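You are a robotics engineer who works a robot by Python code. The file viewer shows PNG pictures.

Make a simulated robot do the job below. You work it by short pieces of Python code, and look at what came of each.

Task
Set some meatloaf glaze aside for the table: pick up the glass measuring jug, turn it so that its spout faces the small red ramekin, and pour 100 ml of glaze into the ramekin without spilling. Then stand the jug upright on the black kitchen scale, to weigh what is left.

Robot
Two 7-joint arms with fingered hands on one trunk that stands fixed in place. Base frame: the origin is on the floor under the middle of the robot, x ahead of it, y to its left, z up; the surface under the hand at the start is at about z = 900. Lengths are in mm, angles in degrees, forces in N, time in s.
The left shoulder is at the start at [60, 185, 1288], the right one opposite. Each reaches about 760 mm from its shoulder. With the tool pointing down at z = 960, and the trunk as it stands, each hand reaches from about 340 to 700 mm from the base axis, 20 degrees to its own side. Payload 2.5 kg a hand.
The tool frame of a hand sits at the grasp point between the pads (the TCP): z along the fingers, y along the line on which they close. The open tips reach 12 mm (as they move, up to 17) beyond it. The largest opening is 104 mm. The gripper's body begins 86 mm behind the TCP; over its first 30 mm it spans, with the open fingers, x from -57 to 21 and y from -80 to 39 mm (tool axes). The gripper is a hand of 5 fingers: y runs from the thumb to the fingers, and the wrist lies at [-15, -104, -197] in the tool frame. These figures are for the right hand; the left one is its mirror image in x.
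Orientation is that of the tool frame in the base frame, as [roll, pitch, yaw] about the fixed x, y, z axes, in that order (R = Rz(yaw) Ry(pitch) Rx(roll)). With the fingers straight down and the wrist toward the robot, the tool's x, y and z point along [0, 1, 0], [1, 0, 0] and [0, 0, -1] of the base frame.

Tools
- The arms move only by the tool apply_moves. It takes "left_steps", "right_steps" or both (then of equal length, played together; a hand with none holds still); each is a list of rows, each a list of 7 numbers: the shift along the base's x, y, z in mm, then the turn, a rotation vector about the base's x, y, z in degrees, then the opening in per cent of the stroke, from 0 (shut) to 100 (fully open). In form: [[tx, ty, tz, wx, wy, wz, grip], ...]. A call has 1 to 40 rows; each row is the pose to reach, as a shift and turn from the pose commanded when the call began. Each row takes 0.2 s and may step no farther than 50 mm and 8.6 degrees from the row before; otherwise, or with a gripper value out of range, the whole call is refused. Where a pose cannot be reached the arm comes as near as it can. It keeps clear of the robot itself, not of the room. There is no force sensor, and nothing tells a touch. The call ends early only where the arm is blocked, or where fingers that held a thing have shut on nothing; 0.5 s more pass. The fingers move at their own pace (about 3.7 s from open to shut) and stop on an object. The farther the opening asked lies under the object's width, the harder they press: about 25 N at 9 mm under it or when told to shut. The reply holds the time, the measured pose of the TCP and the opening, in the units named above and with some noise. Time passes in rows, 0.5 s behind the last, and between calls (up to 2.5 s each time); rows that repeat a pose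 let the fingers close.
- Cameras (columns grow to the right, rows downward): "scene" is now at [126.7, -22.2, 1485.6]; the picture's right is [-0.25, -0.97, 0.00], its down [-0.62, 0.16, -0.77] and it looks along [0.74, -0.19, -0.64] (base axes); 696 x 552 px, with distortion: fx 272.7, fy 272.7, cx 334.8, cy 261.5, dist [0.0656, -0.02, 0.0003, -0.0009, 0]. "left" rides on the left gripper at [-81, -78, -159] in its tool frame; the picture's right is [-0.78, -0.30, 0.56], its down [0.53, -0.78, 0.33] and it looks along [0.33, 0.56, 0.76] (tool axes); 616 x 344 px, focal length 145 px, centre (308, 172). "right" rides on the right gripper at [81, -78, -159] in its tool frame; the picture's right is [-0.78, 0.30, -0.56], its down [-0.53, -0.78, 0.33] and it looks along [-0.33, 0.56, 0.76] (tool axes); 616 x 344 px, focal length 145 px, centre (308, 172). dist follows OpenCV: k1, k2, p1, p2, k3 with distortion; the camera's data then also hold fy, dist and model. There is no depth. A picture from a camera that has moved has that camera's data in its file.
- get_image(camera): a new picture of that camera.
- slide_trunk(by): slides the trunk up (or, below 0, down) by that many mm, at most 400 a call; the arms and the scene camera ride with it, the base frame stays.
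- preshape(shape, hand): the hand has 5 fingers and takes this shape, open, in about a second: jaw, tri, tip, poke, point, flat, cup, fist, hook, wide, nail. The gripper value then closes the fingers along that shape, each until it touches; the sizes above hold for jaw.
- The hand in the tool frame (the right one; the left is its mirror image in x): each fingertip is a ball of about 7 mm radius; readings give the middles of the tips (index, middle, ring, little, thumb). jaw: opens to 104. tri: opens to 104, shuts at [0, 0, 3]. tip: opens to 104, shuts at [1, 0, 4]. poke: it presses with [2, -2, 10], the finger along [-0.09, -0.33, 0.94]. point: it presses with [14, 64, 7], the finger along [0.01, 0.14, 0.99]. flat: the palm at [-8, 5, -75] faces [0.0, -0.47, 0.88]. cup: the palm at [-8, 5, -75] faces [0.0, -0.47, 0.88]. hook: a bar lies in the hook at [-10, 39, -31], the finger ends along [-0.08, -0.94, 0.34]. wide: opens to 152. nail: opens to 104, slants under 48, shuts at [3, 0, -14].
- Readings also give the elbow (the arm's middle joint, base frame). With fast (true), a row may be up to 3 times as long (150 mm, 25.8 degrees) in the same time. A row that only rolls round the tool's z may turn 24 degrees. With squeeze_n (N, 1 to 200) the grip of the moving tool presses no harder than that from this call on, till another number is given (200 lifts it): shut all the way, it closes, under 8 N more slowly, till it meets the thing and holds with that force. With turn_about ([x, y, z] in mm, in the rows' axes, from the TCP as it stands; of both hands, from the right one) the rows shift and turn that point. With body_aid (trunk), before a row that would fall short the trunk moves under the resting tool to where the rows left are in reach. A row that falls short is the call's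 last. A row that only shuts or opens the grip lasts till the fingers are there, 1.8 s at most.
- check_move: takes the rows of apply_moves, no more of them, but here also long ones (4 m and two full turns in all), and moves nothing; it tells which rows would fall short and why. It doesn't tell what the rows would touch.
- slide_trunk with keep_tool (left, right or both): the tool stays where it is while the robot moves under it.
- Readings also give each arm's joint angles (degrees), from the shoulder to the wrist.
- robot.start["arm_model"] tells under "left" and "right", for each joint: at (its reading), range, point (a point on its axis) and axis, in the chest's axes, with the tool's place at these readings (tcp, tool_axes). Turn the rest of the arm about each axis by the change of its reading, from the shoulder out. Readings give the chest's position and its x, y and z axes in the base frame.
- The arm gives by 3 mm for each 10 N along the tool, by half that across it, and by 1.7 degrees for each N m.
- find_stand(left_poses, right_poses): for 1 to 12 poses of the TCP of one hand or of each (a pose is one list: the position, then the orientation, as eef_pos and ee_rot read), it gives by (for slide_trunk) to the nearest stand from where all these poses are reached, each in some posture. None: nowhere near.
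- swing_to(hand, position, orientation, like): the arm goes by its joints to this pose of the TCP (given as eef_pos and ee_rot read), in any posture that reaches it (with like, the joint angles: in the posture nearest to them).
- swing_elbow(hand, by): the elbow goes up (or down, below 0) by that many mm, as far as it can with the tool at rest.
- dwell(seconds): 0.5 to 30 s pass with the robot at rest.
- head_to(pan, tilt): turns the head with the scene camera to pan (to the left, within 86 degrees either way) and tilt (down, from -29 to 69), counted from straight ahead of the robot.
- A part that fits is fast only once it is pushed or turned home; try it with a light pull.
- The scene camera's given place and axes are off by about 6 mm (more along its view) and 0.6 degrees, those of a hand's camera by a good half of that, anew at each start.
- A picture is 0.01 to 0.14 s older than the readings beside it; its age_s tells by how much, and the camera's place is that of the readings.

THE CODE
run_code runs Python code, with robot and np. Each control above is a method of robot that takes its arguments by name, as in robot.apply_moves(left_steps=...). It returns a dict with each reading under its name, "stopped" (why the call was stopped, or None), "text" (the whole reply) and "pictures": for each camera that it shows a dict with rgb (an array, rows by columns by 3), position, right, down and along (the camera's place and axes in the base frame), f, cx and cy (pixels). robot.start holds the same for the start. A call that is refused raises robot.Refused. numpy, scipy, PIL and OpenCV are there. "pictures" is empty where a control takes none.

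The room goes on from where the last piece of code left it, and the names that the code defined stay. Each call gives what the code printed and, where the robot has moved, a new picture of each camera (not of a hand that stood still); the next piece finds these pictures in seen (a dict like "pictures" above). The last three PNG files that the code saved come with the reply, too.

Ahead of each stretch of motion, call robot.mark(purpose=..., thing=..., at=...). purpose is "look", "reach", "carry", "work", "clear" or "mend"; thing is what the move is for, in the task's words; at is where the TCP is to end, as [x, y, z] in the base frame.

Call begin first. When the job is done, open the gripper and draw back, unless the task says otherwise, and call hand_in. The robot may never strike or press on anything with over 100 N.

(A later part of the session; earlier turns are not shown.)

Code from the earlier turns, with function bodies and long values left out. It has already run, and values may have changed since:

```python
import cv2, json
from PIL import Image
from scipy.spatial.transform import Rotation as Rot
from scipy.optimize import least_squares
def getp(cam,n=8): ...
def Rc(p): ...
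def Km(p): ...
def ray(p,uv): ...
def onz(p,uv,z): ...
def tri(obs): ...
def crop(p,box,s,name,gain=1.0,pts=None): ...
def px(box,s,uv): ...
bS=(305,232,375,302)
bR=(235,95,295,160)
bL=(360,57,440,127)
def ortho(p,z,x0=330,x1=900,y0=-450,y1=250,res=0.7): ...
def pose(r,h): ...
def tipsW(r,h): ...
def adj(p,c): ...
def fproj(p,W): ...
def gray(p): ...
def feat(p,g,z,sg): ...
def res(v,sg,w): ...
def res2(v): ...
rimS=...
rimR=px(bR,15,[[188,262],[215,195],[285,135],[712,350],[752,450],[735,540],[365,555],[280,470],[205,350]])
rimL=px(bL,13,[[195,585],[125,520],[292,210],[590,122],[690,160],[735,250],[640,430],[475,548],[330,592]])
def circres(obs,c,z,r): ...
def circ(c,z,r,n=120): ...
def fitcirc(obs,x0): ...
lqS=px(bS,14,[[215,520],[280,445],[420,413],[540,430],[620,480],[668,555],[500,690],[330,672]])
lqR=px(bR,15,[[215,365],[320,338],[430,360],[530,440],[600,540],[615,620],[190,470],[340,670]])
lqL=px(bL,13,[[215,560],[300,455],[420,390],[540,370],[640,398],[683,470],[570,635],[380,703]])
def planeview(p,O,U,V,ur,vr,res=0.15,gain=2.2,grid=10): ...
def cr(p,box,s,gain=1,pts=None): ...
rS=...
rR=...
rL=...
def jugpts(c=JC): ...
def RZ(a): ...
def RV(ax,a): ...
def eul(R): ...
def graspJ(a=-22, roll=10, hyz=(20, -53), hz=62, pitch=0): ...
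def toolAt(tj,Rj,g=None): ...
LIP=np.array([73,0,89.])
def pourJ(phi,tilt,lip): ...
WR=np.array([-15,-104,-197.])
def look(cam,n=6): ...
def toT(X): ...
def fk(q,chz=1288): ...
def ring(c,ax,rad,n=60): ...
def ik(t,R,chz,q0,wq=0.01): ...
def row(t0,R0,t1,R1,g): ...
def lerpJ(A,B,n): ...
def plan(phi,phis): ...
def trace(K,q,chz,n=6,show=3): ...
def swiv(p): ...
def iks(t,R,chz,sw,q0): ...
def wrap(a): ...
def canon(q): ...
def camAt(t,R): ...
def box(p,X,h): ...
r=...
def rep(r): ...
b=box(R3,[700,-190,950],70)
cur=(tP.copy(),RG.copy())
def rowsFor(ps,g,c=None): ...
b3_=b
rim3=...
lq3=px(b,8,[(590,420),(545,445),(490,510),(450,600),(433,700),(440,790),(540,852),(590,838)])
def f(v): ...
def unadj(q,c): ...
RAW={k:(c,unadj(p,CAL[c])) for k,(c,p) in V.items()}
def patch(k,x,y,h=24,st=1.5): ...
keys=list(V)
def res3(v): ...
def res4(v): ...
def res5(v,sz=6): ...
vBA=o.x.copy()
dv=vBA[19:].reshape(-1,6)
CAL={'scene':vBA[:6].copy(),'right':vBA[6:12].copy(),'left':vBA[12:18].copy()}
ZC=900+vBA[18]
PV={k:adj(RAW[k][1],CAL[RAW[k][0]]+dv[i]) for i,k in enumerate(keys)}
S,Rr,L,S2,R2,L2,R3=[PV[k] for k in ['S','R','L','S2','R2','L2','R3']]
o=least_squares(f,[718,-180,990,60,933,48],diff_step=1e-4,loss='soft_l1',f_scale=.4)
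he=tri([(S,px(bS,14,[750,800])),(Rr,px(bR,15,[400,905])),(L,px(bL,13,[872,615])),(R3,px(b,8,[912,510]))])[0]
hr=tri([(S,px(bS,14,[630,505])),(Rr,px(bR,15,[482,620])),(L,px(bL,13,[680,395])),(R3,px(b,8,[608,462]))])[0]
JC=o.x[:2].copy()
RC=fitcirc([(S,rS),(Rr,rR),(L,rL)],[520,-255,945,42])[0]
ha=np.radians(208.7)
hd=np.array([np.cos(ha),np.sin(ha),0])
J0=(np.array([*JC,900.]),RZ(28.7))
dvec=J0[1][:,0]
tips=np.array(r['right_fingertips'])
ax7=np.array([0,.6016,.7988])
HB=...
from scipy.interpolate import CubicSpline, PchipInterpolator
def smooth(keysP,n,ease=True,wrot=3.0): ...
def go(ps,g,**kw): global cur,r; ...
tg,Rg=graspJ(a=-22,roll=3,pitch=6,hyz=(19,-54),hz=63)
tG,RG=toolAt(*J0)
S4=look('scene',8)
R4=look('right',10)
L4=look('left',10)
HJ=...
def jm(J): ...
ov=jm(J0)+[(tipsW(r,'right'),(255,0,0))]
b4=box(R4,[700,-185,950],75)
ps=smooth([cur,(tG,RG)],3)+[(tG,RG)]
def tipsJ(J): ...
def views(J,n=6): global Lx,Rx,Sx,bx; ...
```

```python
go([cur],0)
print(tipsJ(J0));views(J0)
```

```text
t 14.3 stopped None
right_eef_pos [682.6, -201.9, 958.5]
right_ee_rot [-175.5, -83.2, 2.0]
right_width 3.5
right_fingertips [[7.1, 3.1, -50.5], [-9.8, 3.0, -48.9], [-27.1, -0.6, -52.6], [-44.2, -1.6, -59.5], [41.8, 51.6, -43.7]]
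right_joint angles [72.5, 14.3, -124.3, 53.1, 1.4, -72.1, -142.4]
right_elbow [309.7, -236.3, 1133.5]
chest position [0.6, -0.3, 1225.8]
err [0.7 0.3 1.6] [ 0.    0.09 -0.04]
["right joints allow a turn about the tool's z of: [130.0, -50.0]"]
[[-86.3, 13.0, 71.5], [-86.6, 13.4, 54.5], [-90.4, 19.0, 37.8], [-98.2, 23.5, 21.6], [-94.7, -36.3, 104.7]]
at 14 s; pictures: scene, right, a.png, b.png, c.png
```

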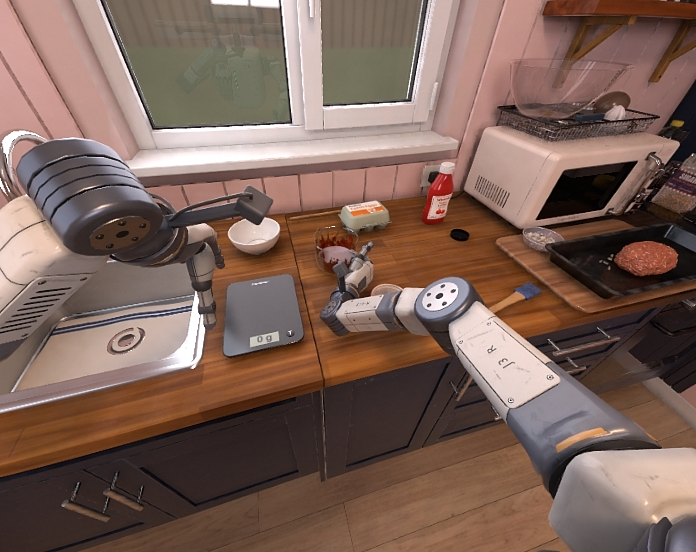

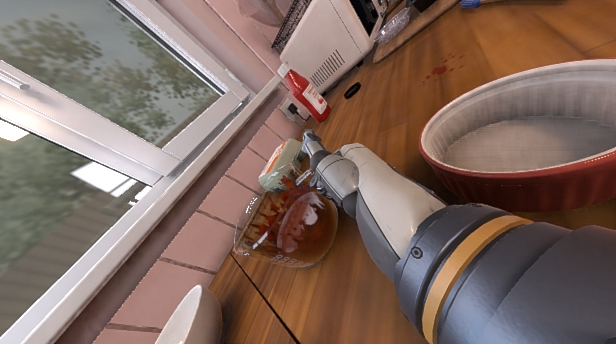

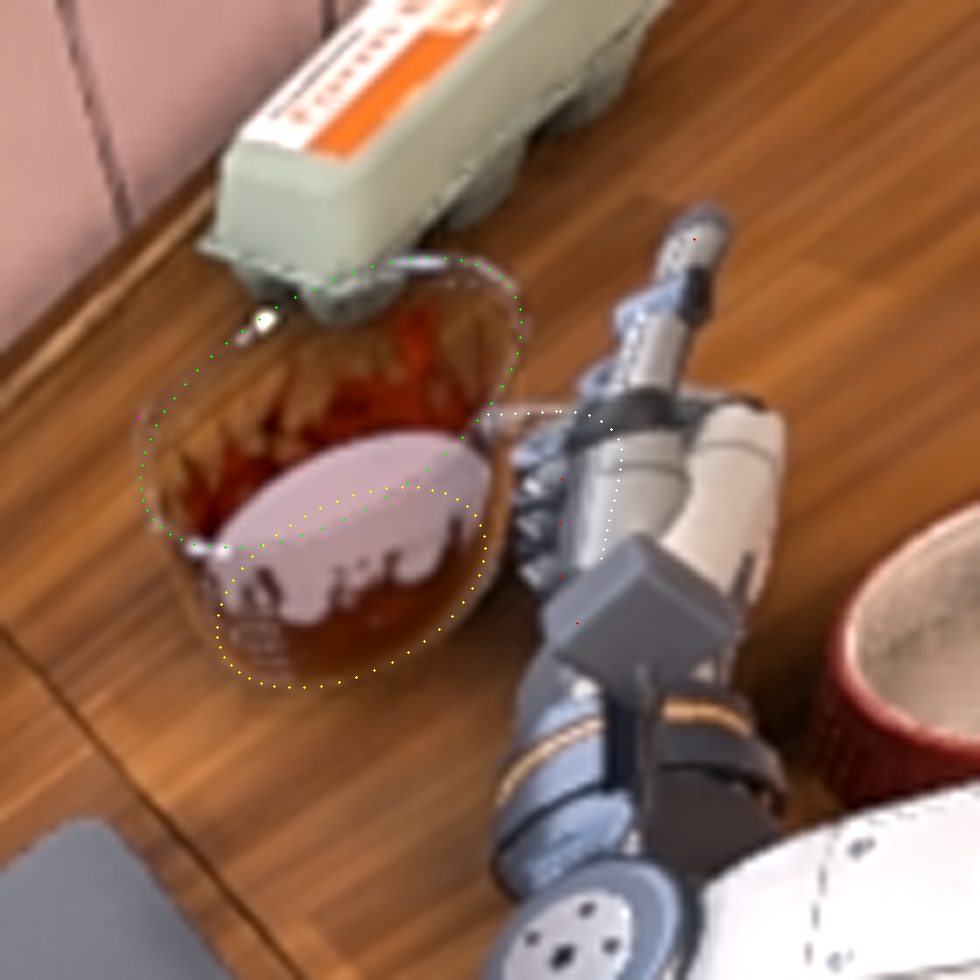

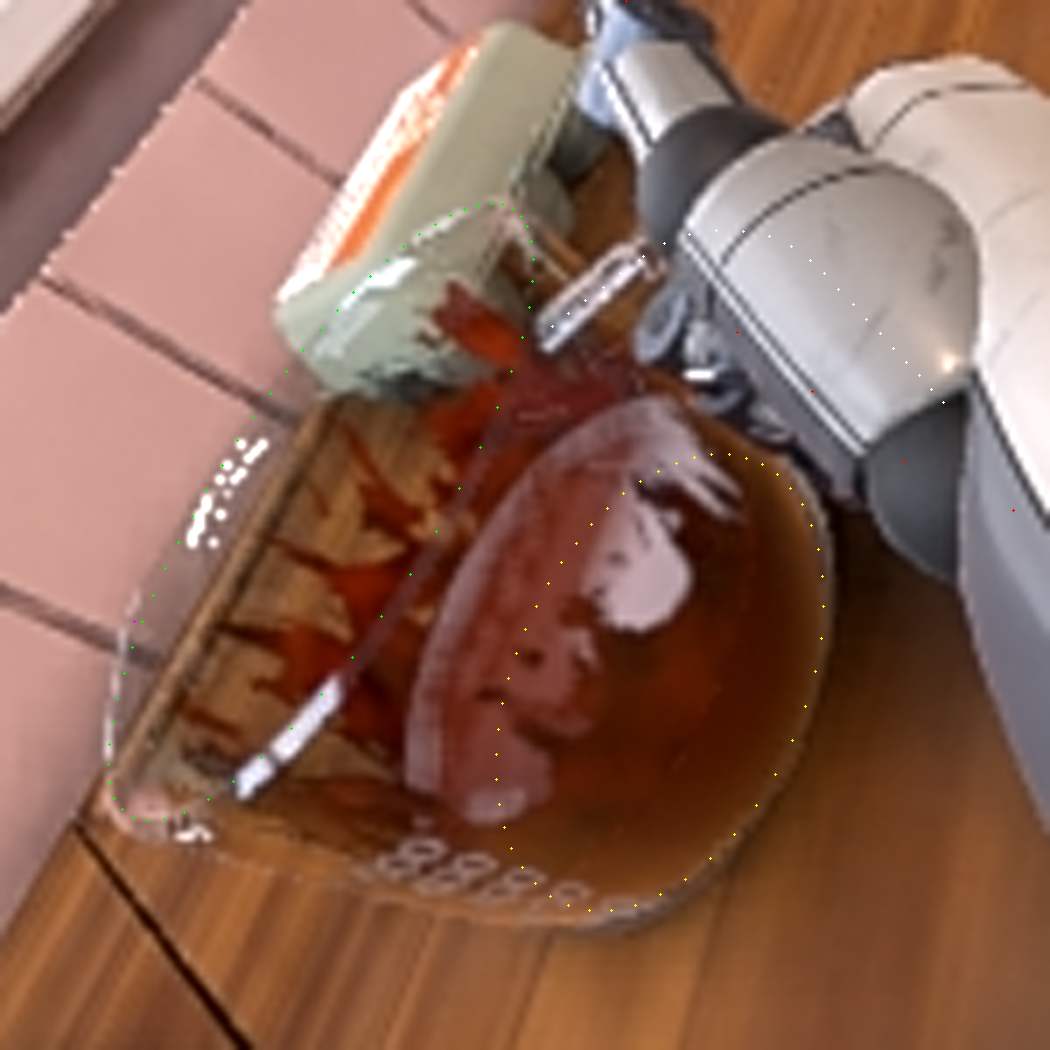

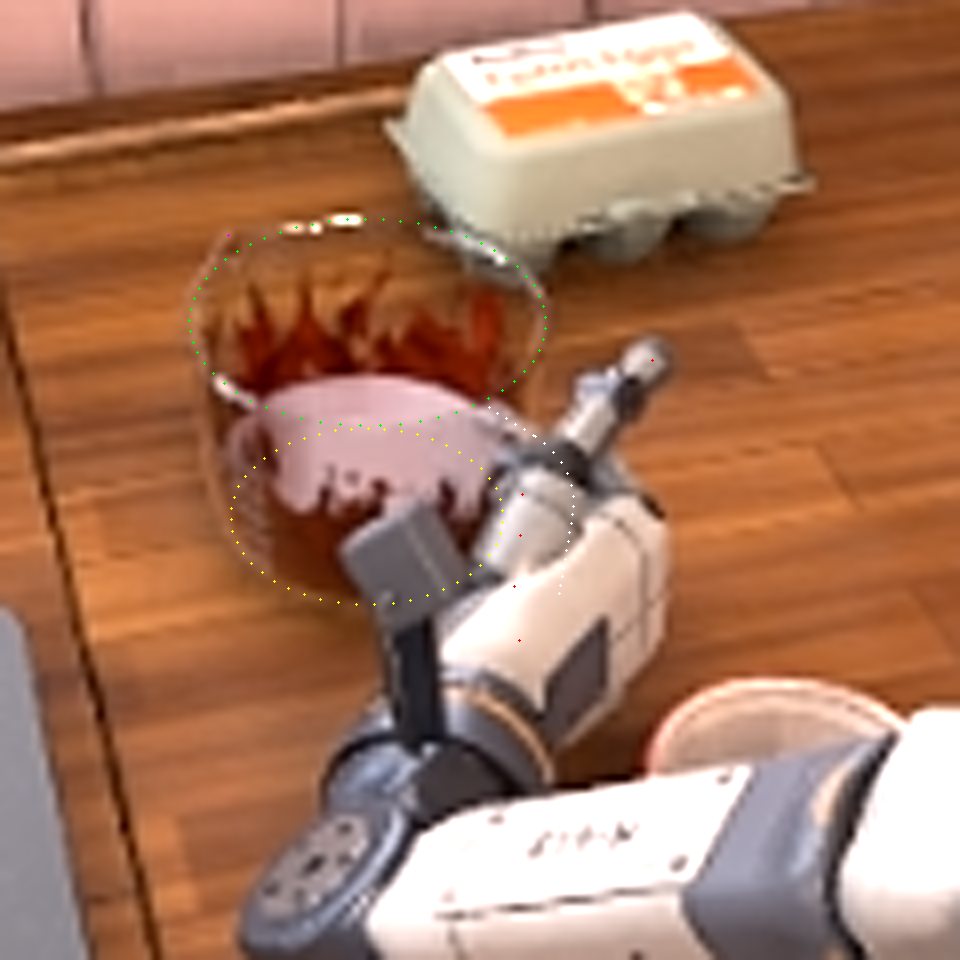

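```python
R6,S6,L6,r6=Rx,Sx,Lx,r
def about(P,piv,Rm,sh=(0,0,0)): return piv+Rm@(P[0]-piv)+np.array(sh,float),Rm@P[1]
piv=J0[0]+J0[1]@[-75,0,79];lat=J0[1][:,1]
u=np.linspace(0,1,11)[1:];u=u*u*(3-2*u)
ps=[about(cur,piv,RV(lat,-14*s),[0,0,40*s]) for s in u]
robot.mark(purpose='carry',thing='glass measuring jug',at=[510.,-385.,1030.])
go(ps,0)
Jg=(J0[0]+[0,0,40],J0[1]);views(Jg)
```

```text
t 16.8 stopped None
right_eef_pos [686.8, -200.9, 1004.8]
right_ee_rot [-41.9, -81.3, -131.4]
right_width 0.1
right_fingertips [[7.8, 0.3, -59.5], [-10.0, 1.5, -59.3], [-26.7, -0.6, -61.3], [-43.6, -2.5, -64.3], [38.9, 53.2, -43.4]]
right_joint angles [73.4, 14.5, -122.2, 53.4, -4.8, -76.3, -131.0]
right_elbow [311.3, -237.6, 1137.8]
chest position [1.0, -0.4, 1225.8]
err [ 1.1 -0.8 -1.2] [ 0.07 -0.16 -0.22]
["right joints allow a turn about the tool's z of: [180.0, -30.0]"]
at 18 s; pictures: scene, right, a.png, b.png, c.png
```

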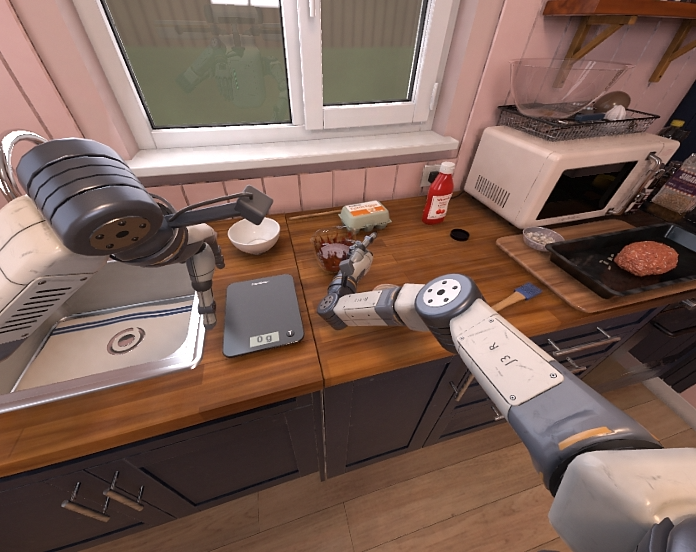

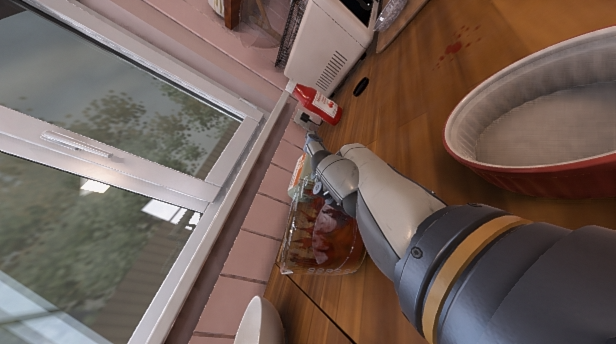

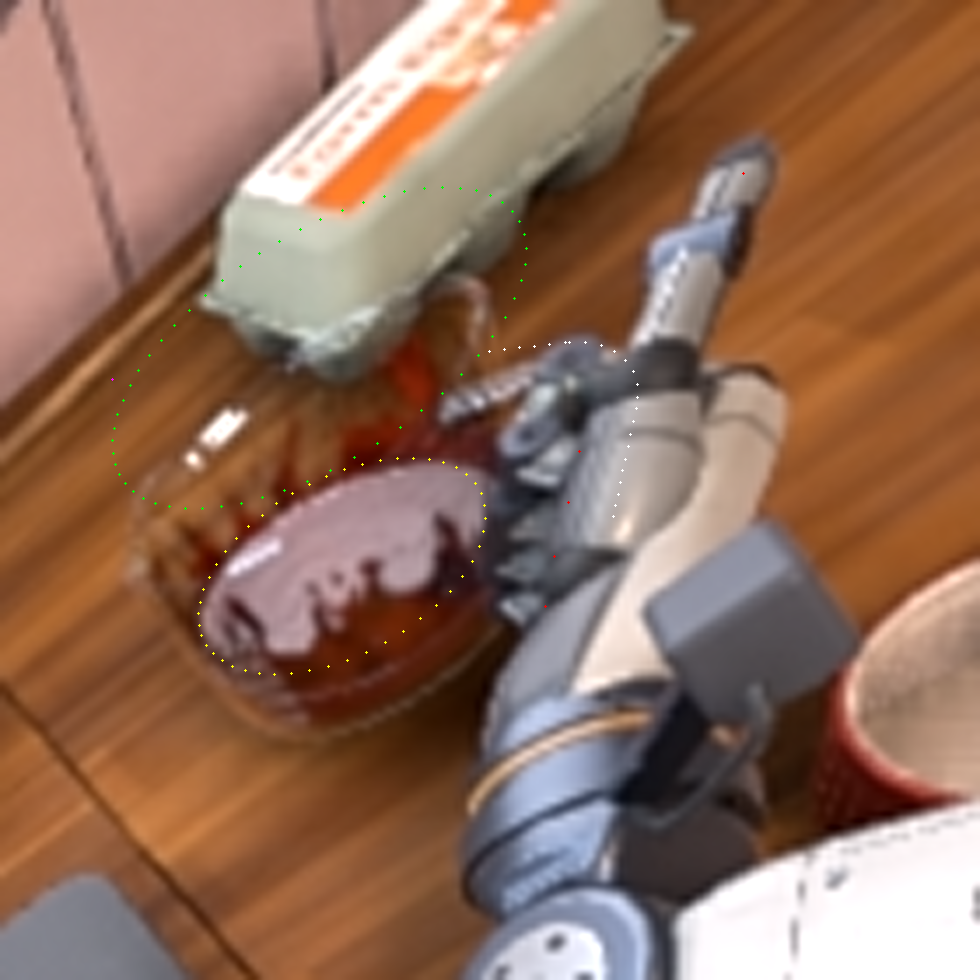

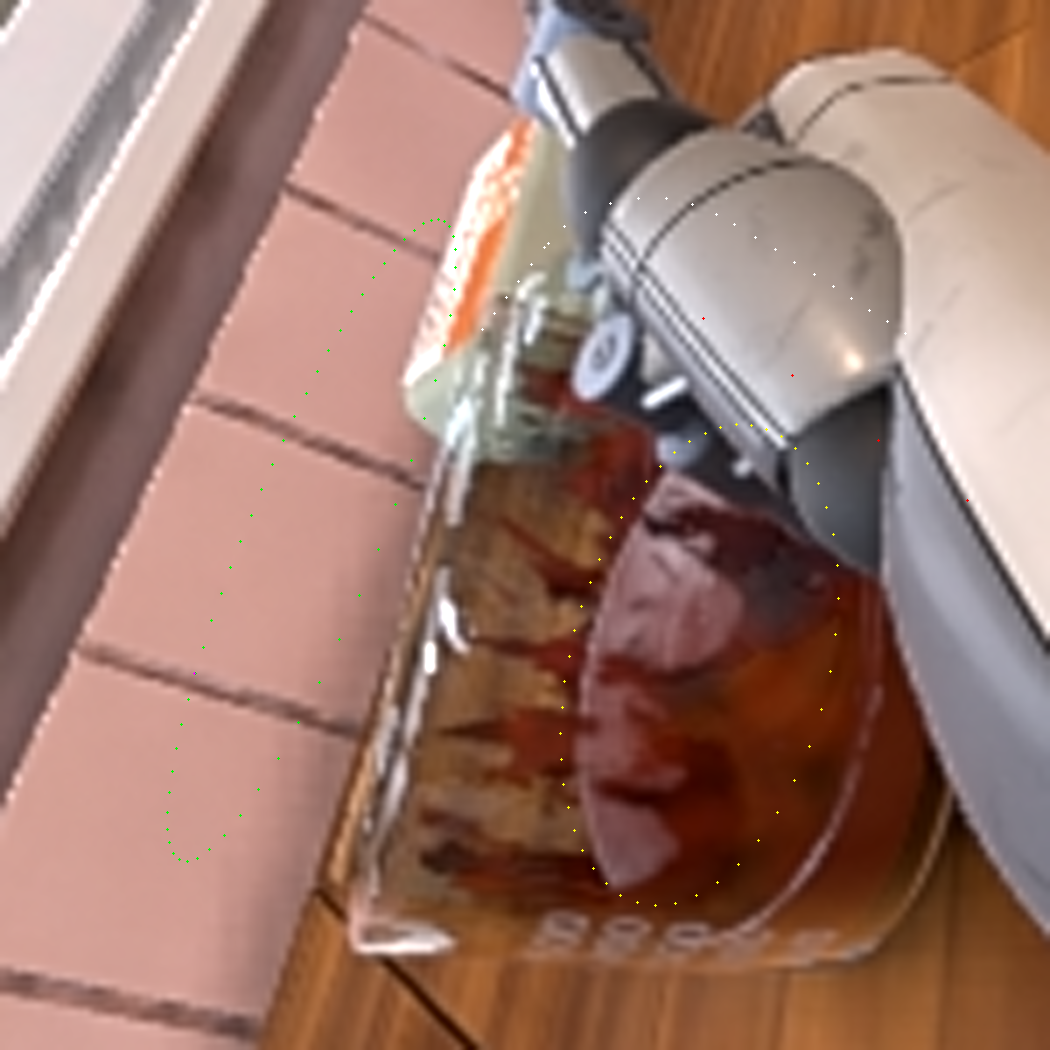

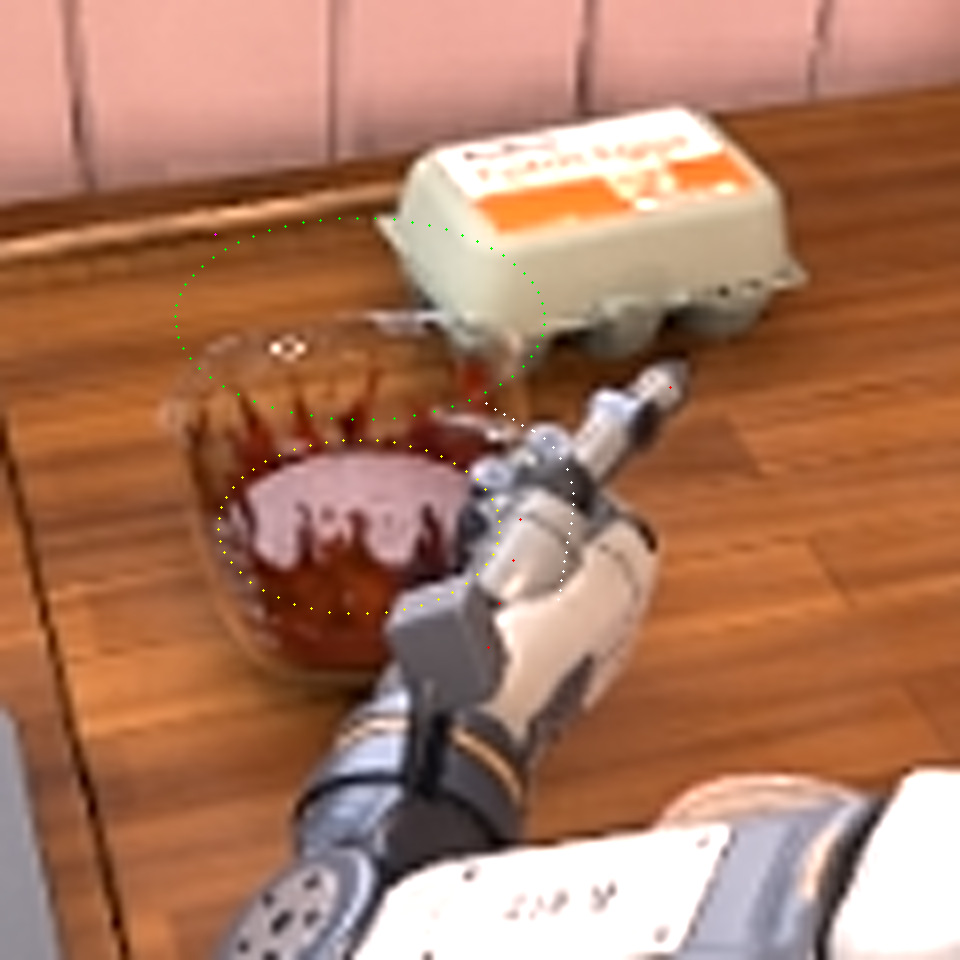

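```python
R7,S7,L7,r7=Rx,Sx,Lx,r
def boxes(J,Sx,Rx,Lx):
    c=J[0]+J[1]@[-15,0,50];c2=J[0]+J[1]@[-60,0,50]
    return box(Sx,c2,60),box(Rx,c,75),box(Lx,c2,70)
bS6,bR6,bL6=boxes(J0,S6,R6,L6)
FE={}
for n,a6,a4,a3,l6,s6 in [('F1',(262,540),(275,512),(303,545),(255,420),(305,285)),('F2',(222,630),(228,600),(275,637),(210,450),(255,288)),('F3',(345,430),(350,408),(365,432),(300,365),(385,268)),('F4',(455,290),(450,272),(470,335),(412,312),(487,292)),('F5',(545,335),(550,328),(608,462),(482,420),None),('F6',(188,757),(205,722),(280,768),None,None)]:
    ob=[(R6,px(bR6,7,a6)),(R4,px(b4,7,a4)),(R3,px(b3_,8,a3))]
    if l6: ob.append((L6,px(bL6,7,l6)))
    if s6: ob.append((S6,px(bS6,8,s6)))
    X,e=tri(ob);Xj=(X-J0[0])@J0[1];print(n,np.round(Xj,1),round(np.hypot(*Xj[:2]),1),np.round(np.linalg.norm(e,axis=1),1))
    if n!='F5':
        vv=ray(R6,px(bR6,7,a6))[0]@J0[1];o0=(R6['position']-J0[0])@J0[1];ts=np.arange(100,330,.1);Pj=o0+ts[:,None]*vv
        ins=np.where(np.hypot(Pj[:,0],Pj[:,1])<48.3+(Pj[:,2]-33)*.15)[0];Xj=Pj[ins[-1]];print('   on wall',np.round(Xj,1))
    FE[n]=Xj
PROF=[(0,47),(1.5,50),(5,52),(33,54.5),(60,57.5),(88,61)]
def sil(p,J):
    X=np.vstack([circ([0,0],z,rr,180) for z,rr in PROF])@J[1].T+J[0]
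    return cv2.convexHull(fproj(p,X).astype(np.float32))
ov=[(circ(JC,900+z,rr,200),(0,255,255)) for z,rr in PROF]
crop(R6,bR6,7,'a.png',1.8,ov);crop(R3,b3_,8,'b.png',1.8,ov)
```

```text
F1 [30.6 -3.9 85.4] 30.8 [1.4 1.2 3.5 2.1 1.4]
   on wall [ 51.8 -17.7  75.8]
F2 [41.2 11.1 83.9] 42.7 [2.  0.6 2.  1.8 1.4]
   on wall [54.6  4.3 76.2]
F3 [ 33.2 -42.1  73.2] 53.6 [0.3 0.9 1.6 1.3 0.6]
   on wall [ 33.8 -42.3  72.4]
F4 [ -5.9 -56.8  76. ] 57.1 [1.6 2.  0.6 1.3 0.8]
   on wall [-11.4 -53.7  77.2]
F5 [-57.9   1.7  84.4] 57.9 [0.7 0.8 0.6 0.5]
F6 [45.2 34.  77.7] 56.5 [0.8 0.7 0. ]
   on wall [41.2 36.7 79.1]
at 18 s; pictures: a.png, b.png
```

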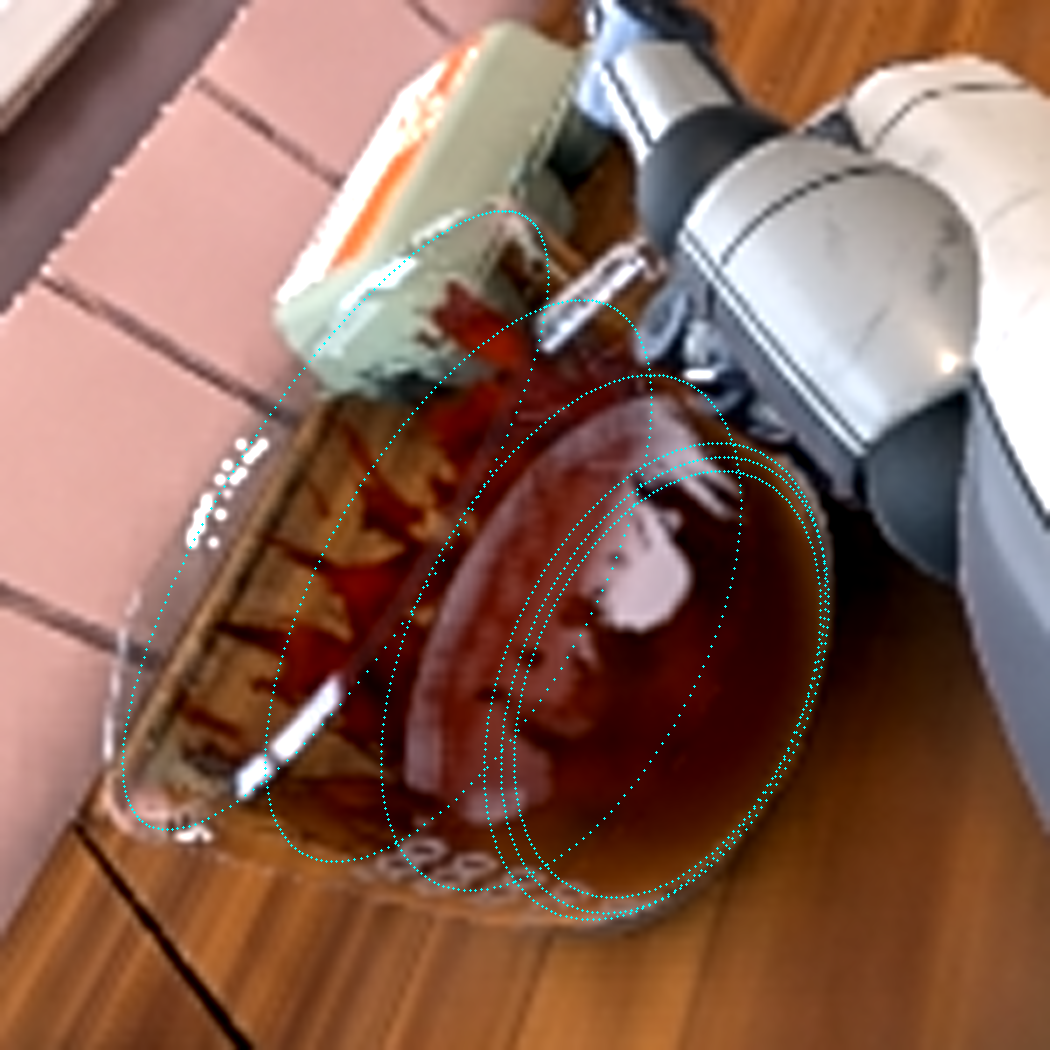

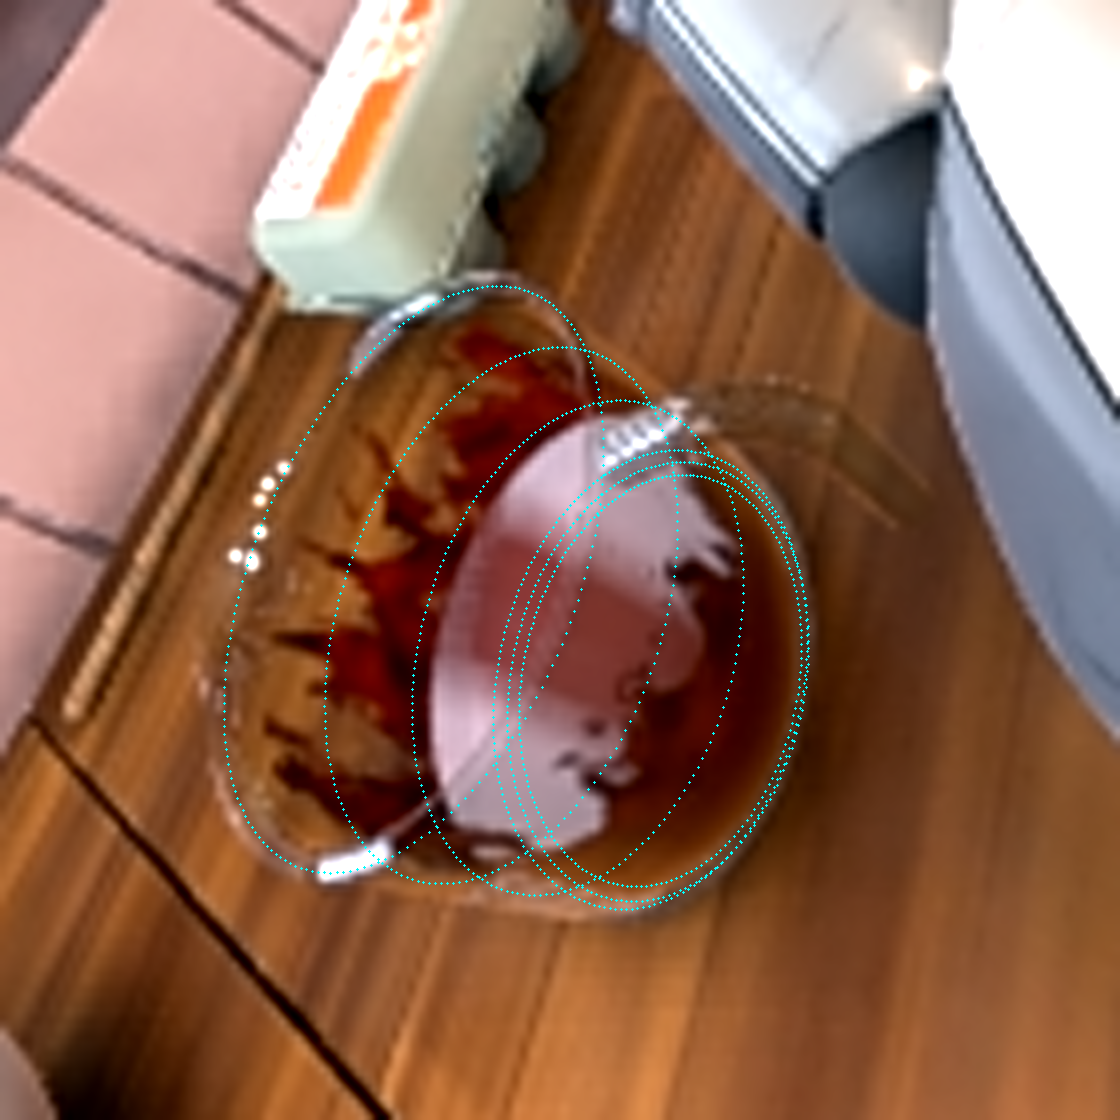

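```python
PROF=[(0,48),(1.5,51),(5,53),(33,55.8),(60,58.8),(89,62.3)]
def curved(q,uv):
    d=np.linalg.norm(uv[:,None]-q[None],axis=2);i=d.argmin(1);n=len(q)
    tg_=q[(i+1)%n]-q[(i-1)%n];tg_/=np.linalg.norm(tg_,axis=1)[:,None]+1e-9
    e=uv-q[i];return e[:,0]*tg_[:,1]-e[:,1]*tg_[:,0]
from scipy.spatial import ConvexHull
BODY=np.vstack([circ([0,0],z,rr,120) for z,rr in PROF]);RIM=circ([0,0],91,60.9,721)[:-1]
def fitJ(J,feats=(),rims=(),sils=()):
    c=np.array([0,0,50.])
    def mk(v):
        Rj=Rot.from_rotvec(np.radians(v[3:])).as_matrix()@J[1];return J[0]+J[1]@c-Rj@c+v[:3],Rj
    def f(v):
        t,Rj=mk(v);e=[v/[30,30,30,20,20,20]]
        for p,n,uv in feats: e.append(fproj(p,t+Rj@FE[n])[0]-uv)
        for p,uv in rims: e.append(curved(fproj(p,RIM@Rj.T+t),uv))
        for p,uv in sils:
            eq=ConvexHull(fproj(p,BODY@Rj.T+t)).equations;e.append((uv@eq[:,:2].T+eq[:,2]).max(1))
        return np.concatenate(e)
    o=least_squares(lambda u:f(u-10),np.full(6,10.),diff_step=2e-3,loss='soft_l1');print('rms',np.round(np.std(o.fun[6:]),2),'sd',np.round(np.sqrt(np.diag(np.linalg.inv(o.jac.T@o.jac))),1))
    return mk(o.x-10)
def descJ(J,r):
    e=Rot.from_matrix(J[1]).as_euler('ZYX',degrees=True)
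    y=J[1][:,1];az=np.degrees(np.arctan2(-y[0],y[1]))
    print('jug pos',np.round(J[0],1),'az',round(az,1),'tilt',round(np.degrees(np.arctan2(-J[1][2,0],J[1][2,2])),1),'side',round(np.degrees(np.arcsin(y[2])),1),'lowest',round((BODY@J[1].T+J[0])[:,2].min(),1),'lip',np.round(J[0]+J[1]@LIP,1))
    t,R=pose(r,'right');g=(J[1].T@(t-J[0]),J[1].T@R)
    print(' rel. to grasp',np.round(np.degrees(Rot.from_matrix(Rg@g[1].T).as_rotvec()),1))
    Ht=(HJ[[0,5,9,14,19,-1]]@J[1].T+J[0]-t)@R
    print(' handle x,s,n',np.round(np.c_[Ht[:,0],(Ht[:,1:]-[5,-75])@np.array([[.88,.47],[-.47,.88]]).T]).tolist())
    print(' tips in jug',np.round((tipsW(r,'right')-J[0])@J[1]).tolist())
    return g
bS7,bR7,bL7=boxes(Jg,S7,R7,L7)
Ji=about(Jg,piv+[0,0,40],RV(lat,14))
J7=fitJ(Ji,[(R7,n,px(bR7,7,a)) for n,a in [('F1',(470,640)),('F2',(440,732)),('F3',(500,520)),('F6',(425,860))]]+[(L7,'F5',px(bL7,7,(442,412))),(L7,'F3',px(bL7,7,(295,425))),(S7,'F3',px(bS7,8,(378,368)))],
 [(R7,px(bR7,7,[(465,420),(440,600),(400,770),(370,935)])),(L7,px(bL7,7,[(470,282),(487,320),(225,428),(150,490),(130,565)])),(S7,px(bS7,8,[(170,410),(215,350),(400,318),(480,335)]))],
 [(R7,px(bR7,7,[(950,820),(920,895),(875,950),(800,965),(650,965)])),(L7,px(bL7,7,[(200,680),(250,730),(320,742),(400,715),(470,665)])),(S7,px(bS7,8,[(200,560),(235,640),(290,678),(350,685)]))])
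g7=descJ(J7,r7)
def show(J,Sx,Rx,Lx,bb=None,extra=[]):
    bb=bb or boxes(J,Sx,Rx,Lx);ov=jm(J)+[(tipsW(r,'right'),(255,0,0))]+extra
    crop(Lx,bb[2],7,'a.png',1.4,ov);crop(Rx,bb[1],7,'b.png',1.4,ov);crop(Sx,bb[0],8,'c.png',1.4,ov)
show(J7,S7,R7,L7,(bS7,bR7,bL7))
```

```text
rms 0.72 sd [1.4 0.5 1.1 1.  0.7 0.9]
jug pos [ 695.8 -183.3  913.7] az 25.1 tilt 17.5 side 2.0 lowest 899.1 lip [ 784.1 -144.5  976.5]
 rel. to grasp [ 2.2 31.6 -3.4]
 handle x,s,n [[8.0, 20.0, 57.0], [16.0, 16.0, 39.0], [18.0, 14.0, 26.0], [5.0, 12.0, 13.0], [-15.0, 11.0, 5.0], [-30.0, 11.0, -0.0]]
 tips in jug [[-97.0, 9.0, 66.0], [-90.0, 9.0, 49.0], [-84.0, 12.0, 34.0], [-78.0, 15.0, 18.0], [-111.0, -47.0, 92.0]]
at 18 s; pictures: a.png, b.png, c.png
```

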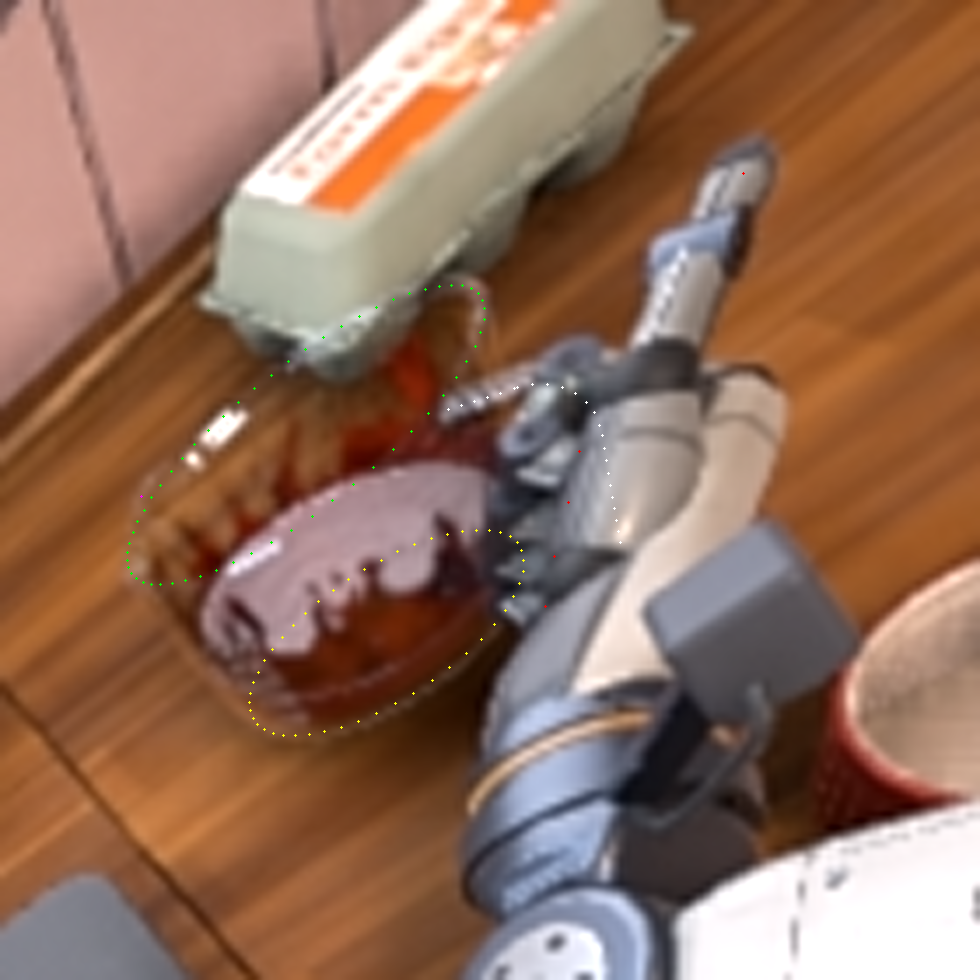

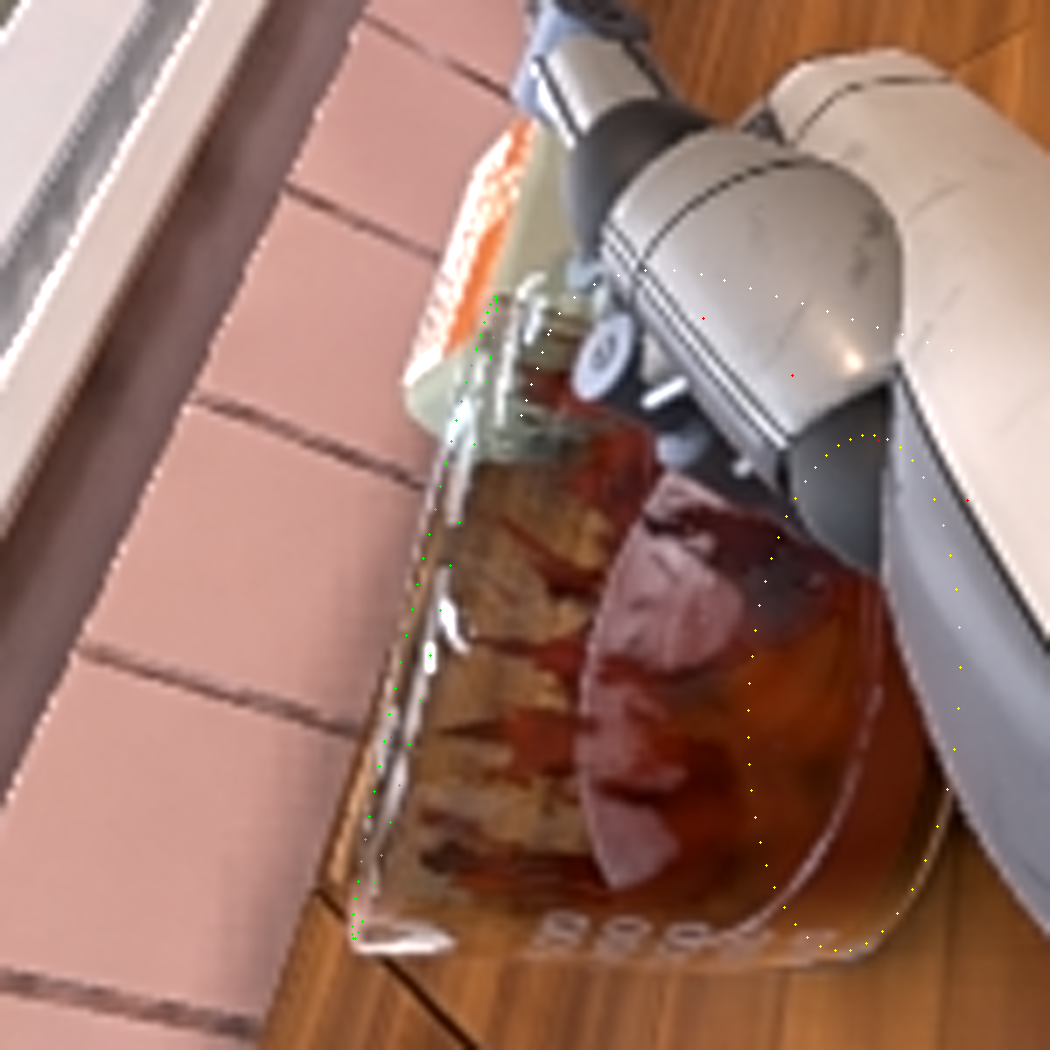

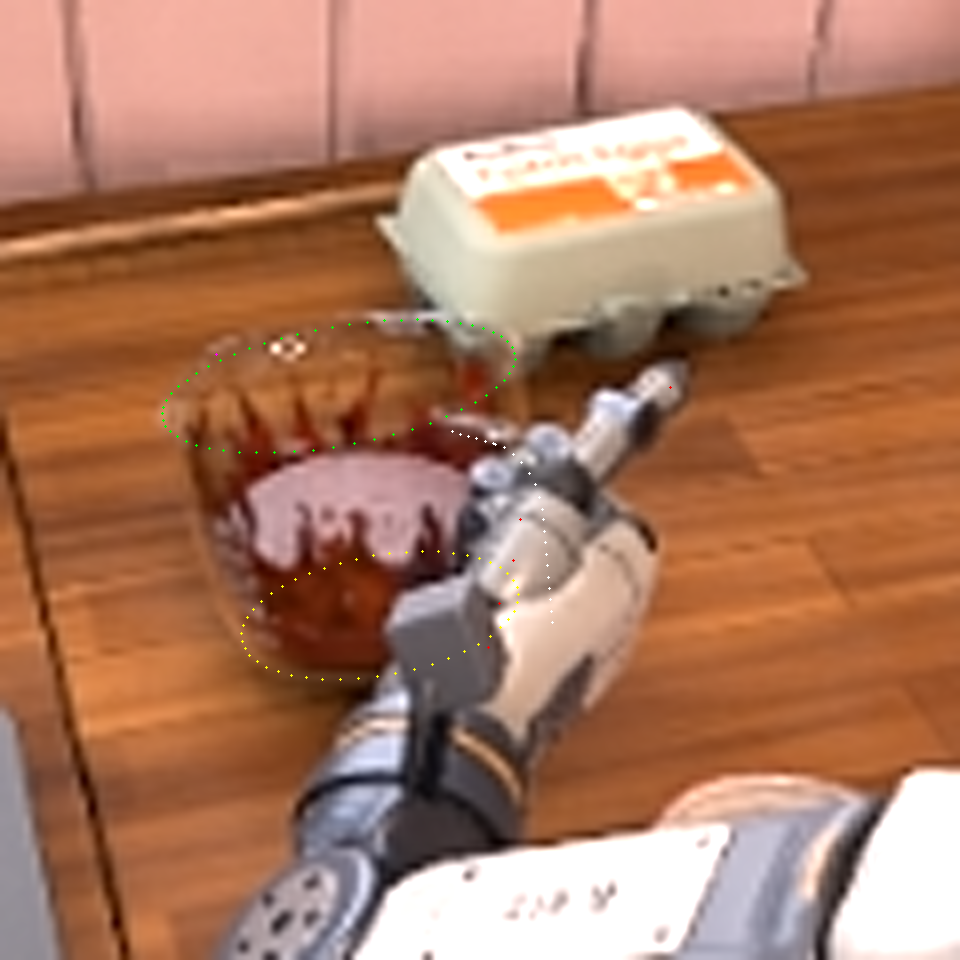

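```python
piv=J7[0]+J7[1]@[-85,0,75];lat=RZ(25.1)[:,1]
ps=[about(cur,piv,RV(lat,-12*s),[0,0,60*s]) for s in u]
print([np.round((HB@R.T+t)[:,2].min()) for t,R in ps])
go(ps,0)
def jugAt(r,g):
    t,R=pose(r,'right') if isinstance(r,dict) else r
    Rj=R@g[1].T;return t-Rj@g[0],Rj
Jg=jugAt(r,g7);descJ(Jg,r);views(Jg)
```

```text
[np.float64(936.0), np.float64(939.0), np.float64(943.0), np.float64(948.0), np.float64(954.0), np.float64(960.0), np.float64(965.0), np.float64(969.0), np.float64(973.0), np.float64(974.0)]
t 21.6 stopped None
right_eef_pos [684.2, -200.4, 1075.6]
right_ee_rot [-28.5, -70.1, -144.2]
right_width 0.0
right_fingertips [[7.9, -1.8, -65.7], [-9.8, -2.5, -67.9], [-27.4, -3.6, -69.7], [-44.9, -2.8, -69.5], [38.9, 53.2, -43.4]]
right_joint angles [78.7, 17.0, -121.0, 60.0, -7.6, -82.4, -124.6]
right_elbow [315.7, -246.6, 1162.1]
chest position [0.5, -0.7, 1227.2]
err [-1.6 -0.3  0.7] [0.02 0.25 0.05]
["right joints allow a turn about the tool's z of: [190.0, -40.0]"]
jug pos [ 709.3 -175.   989.5] az 25.7 tilt 5.9 side 2.1 lowest 984.2 lip [ 784.3 -142.1 1070.4]
 rel. to grasp [ 2.2 31.6 -3.4]
 handle x,s,n [[8.0, 20.0, 57.0], [16.0, 16.0, 39.0], [18.0, 14.0, 26.0], [5.0, 12.0, 13.0], [-15.0, 11.0, 5.0], [-30.0, 11.0, -0.0]]
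 tips in jug [[-102.0, 13.0, 64.0], [-96.0, 15.0, 47.0], [-90.0, 17.0, 30.0], [-82.0, 17.0, 15.0], [-111.0, -47.0, 92.0]]
at 23 s; pictures: scene, right, a.png, b.png, c.png
```

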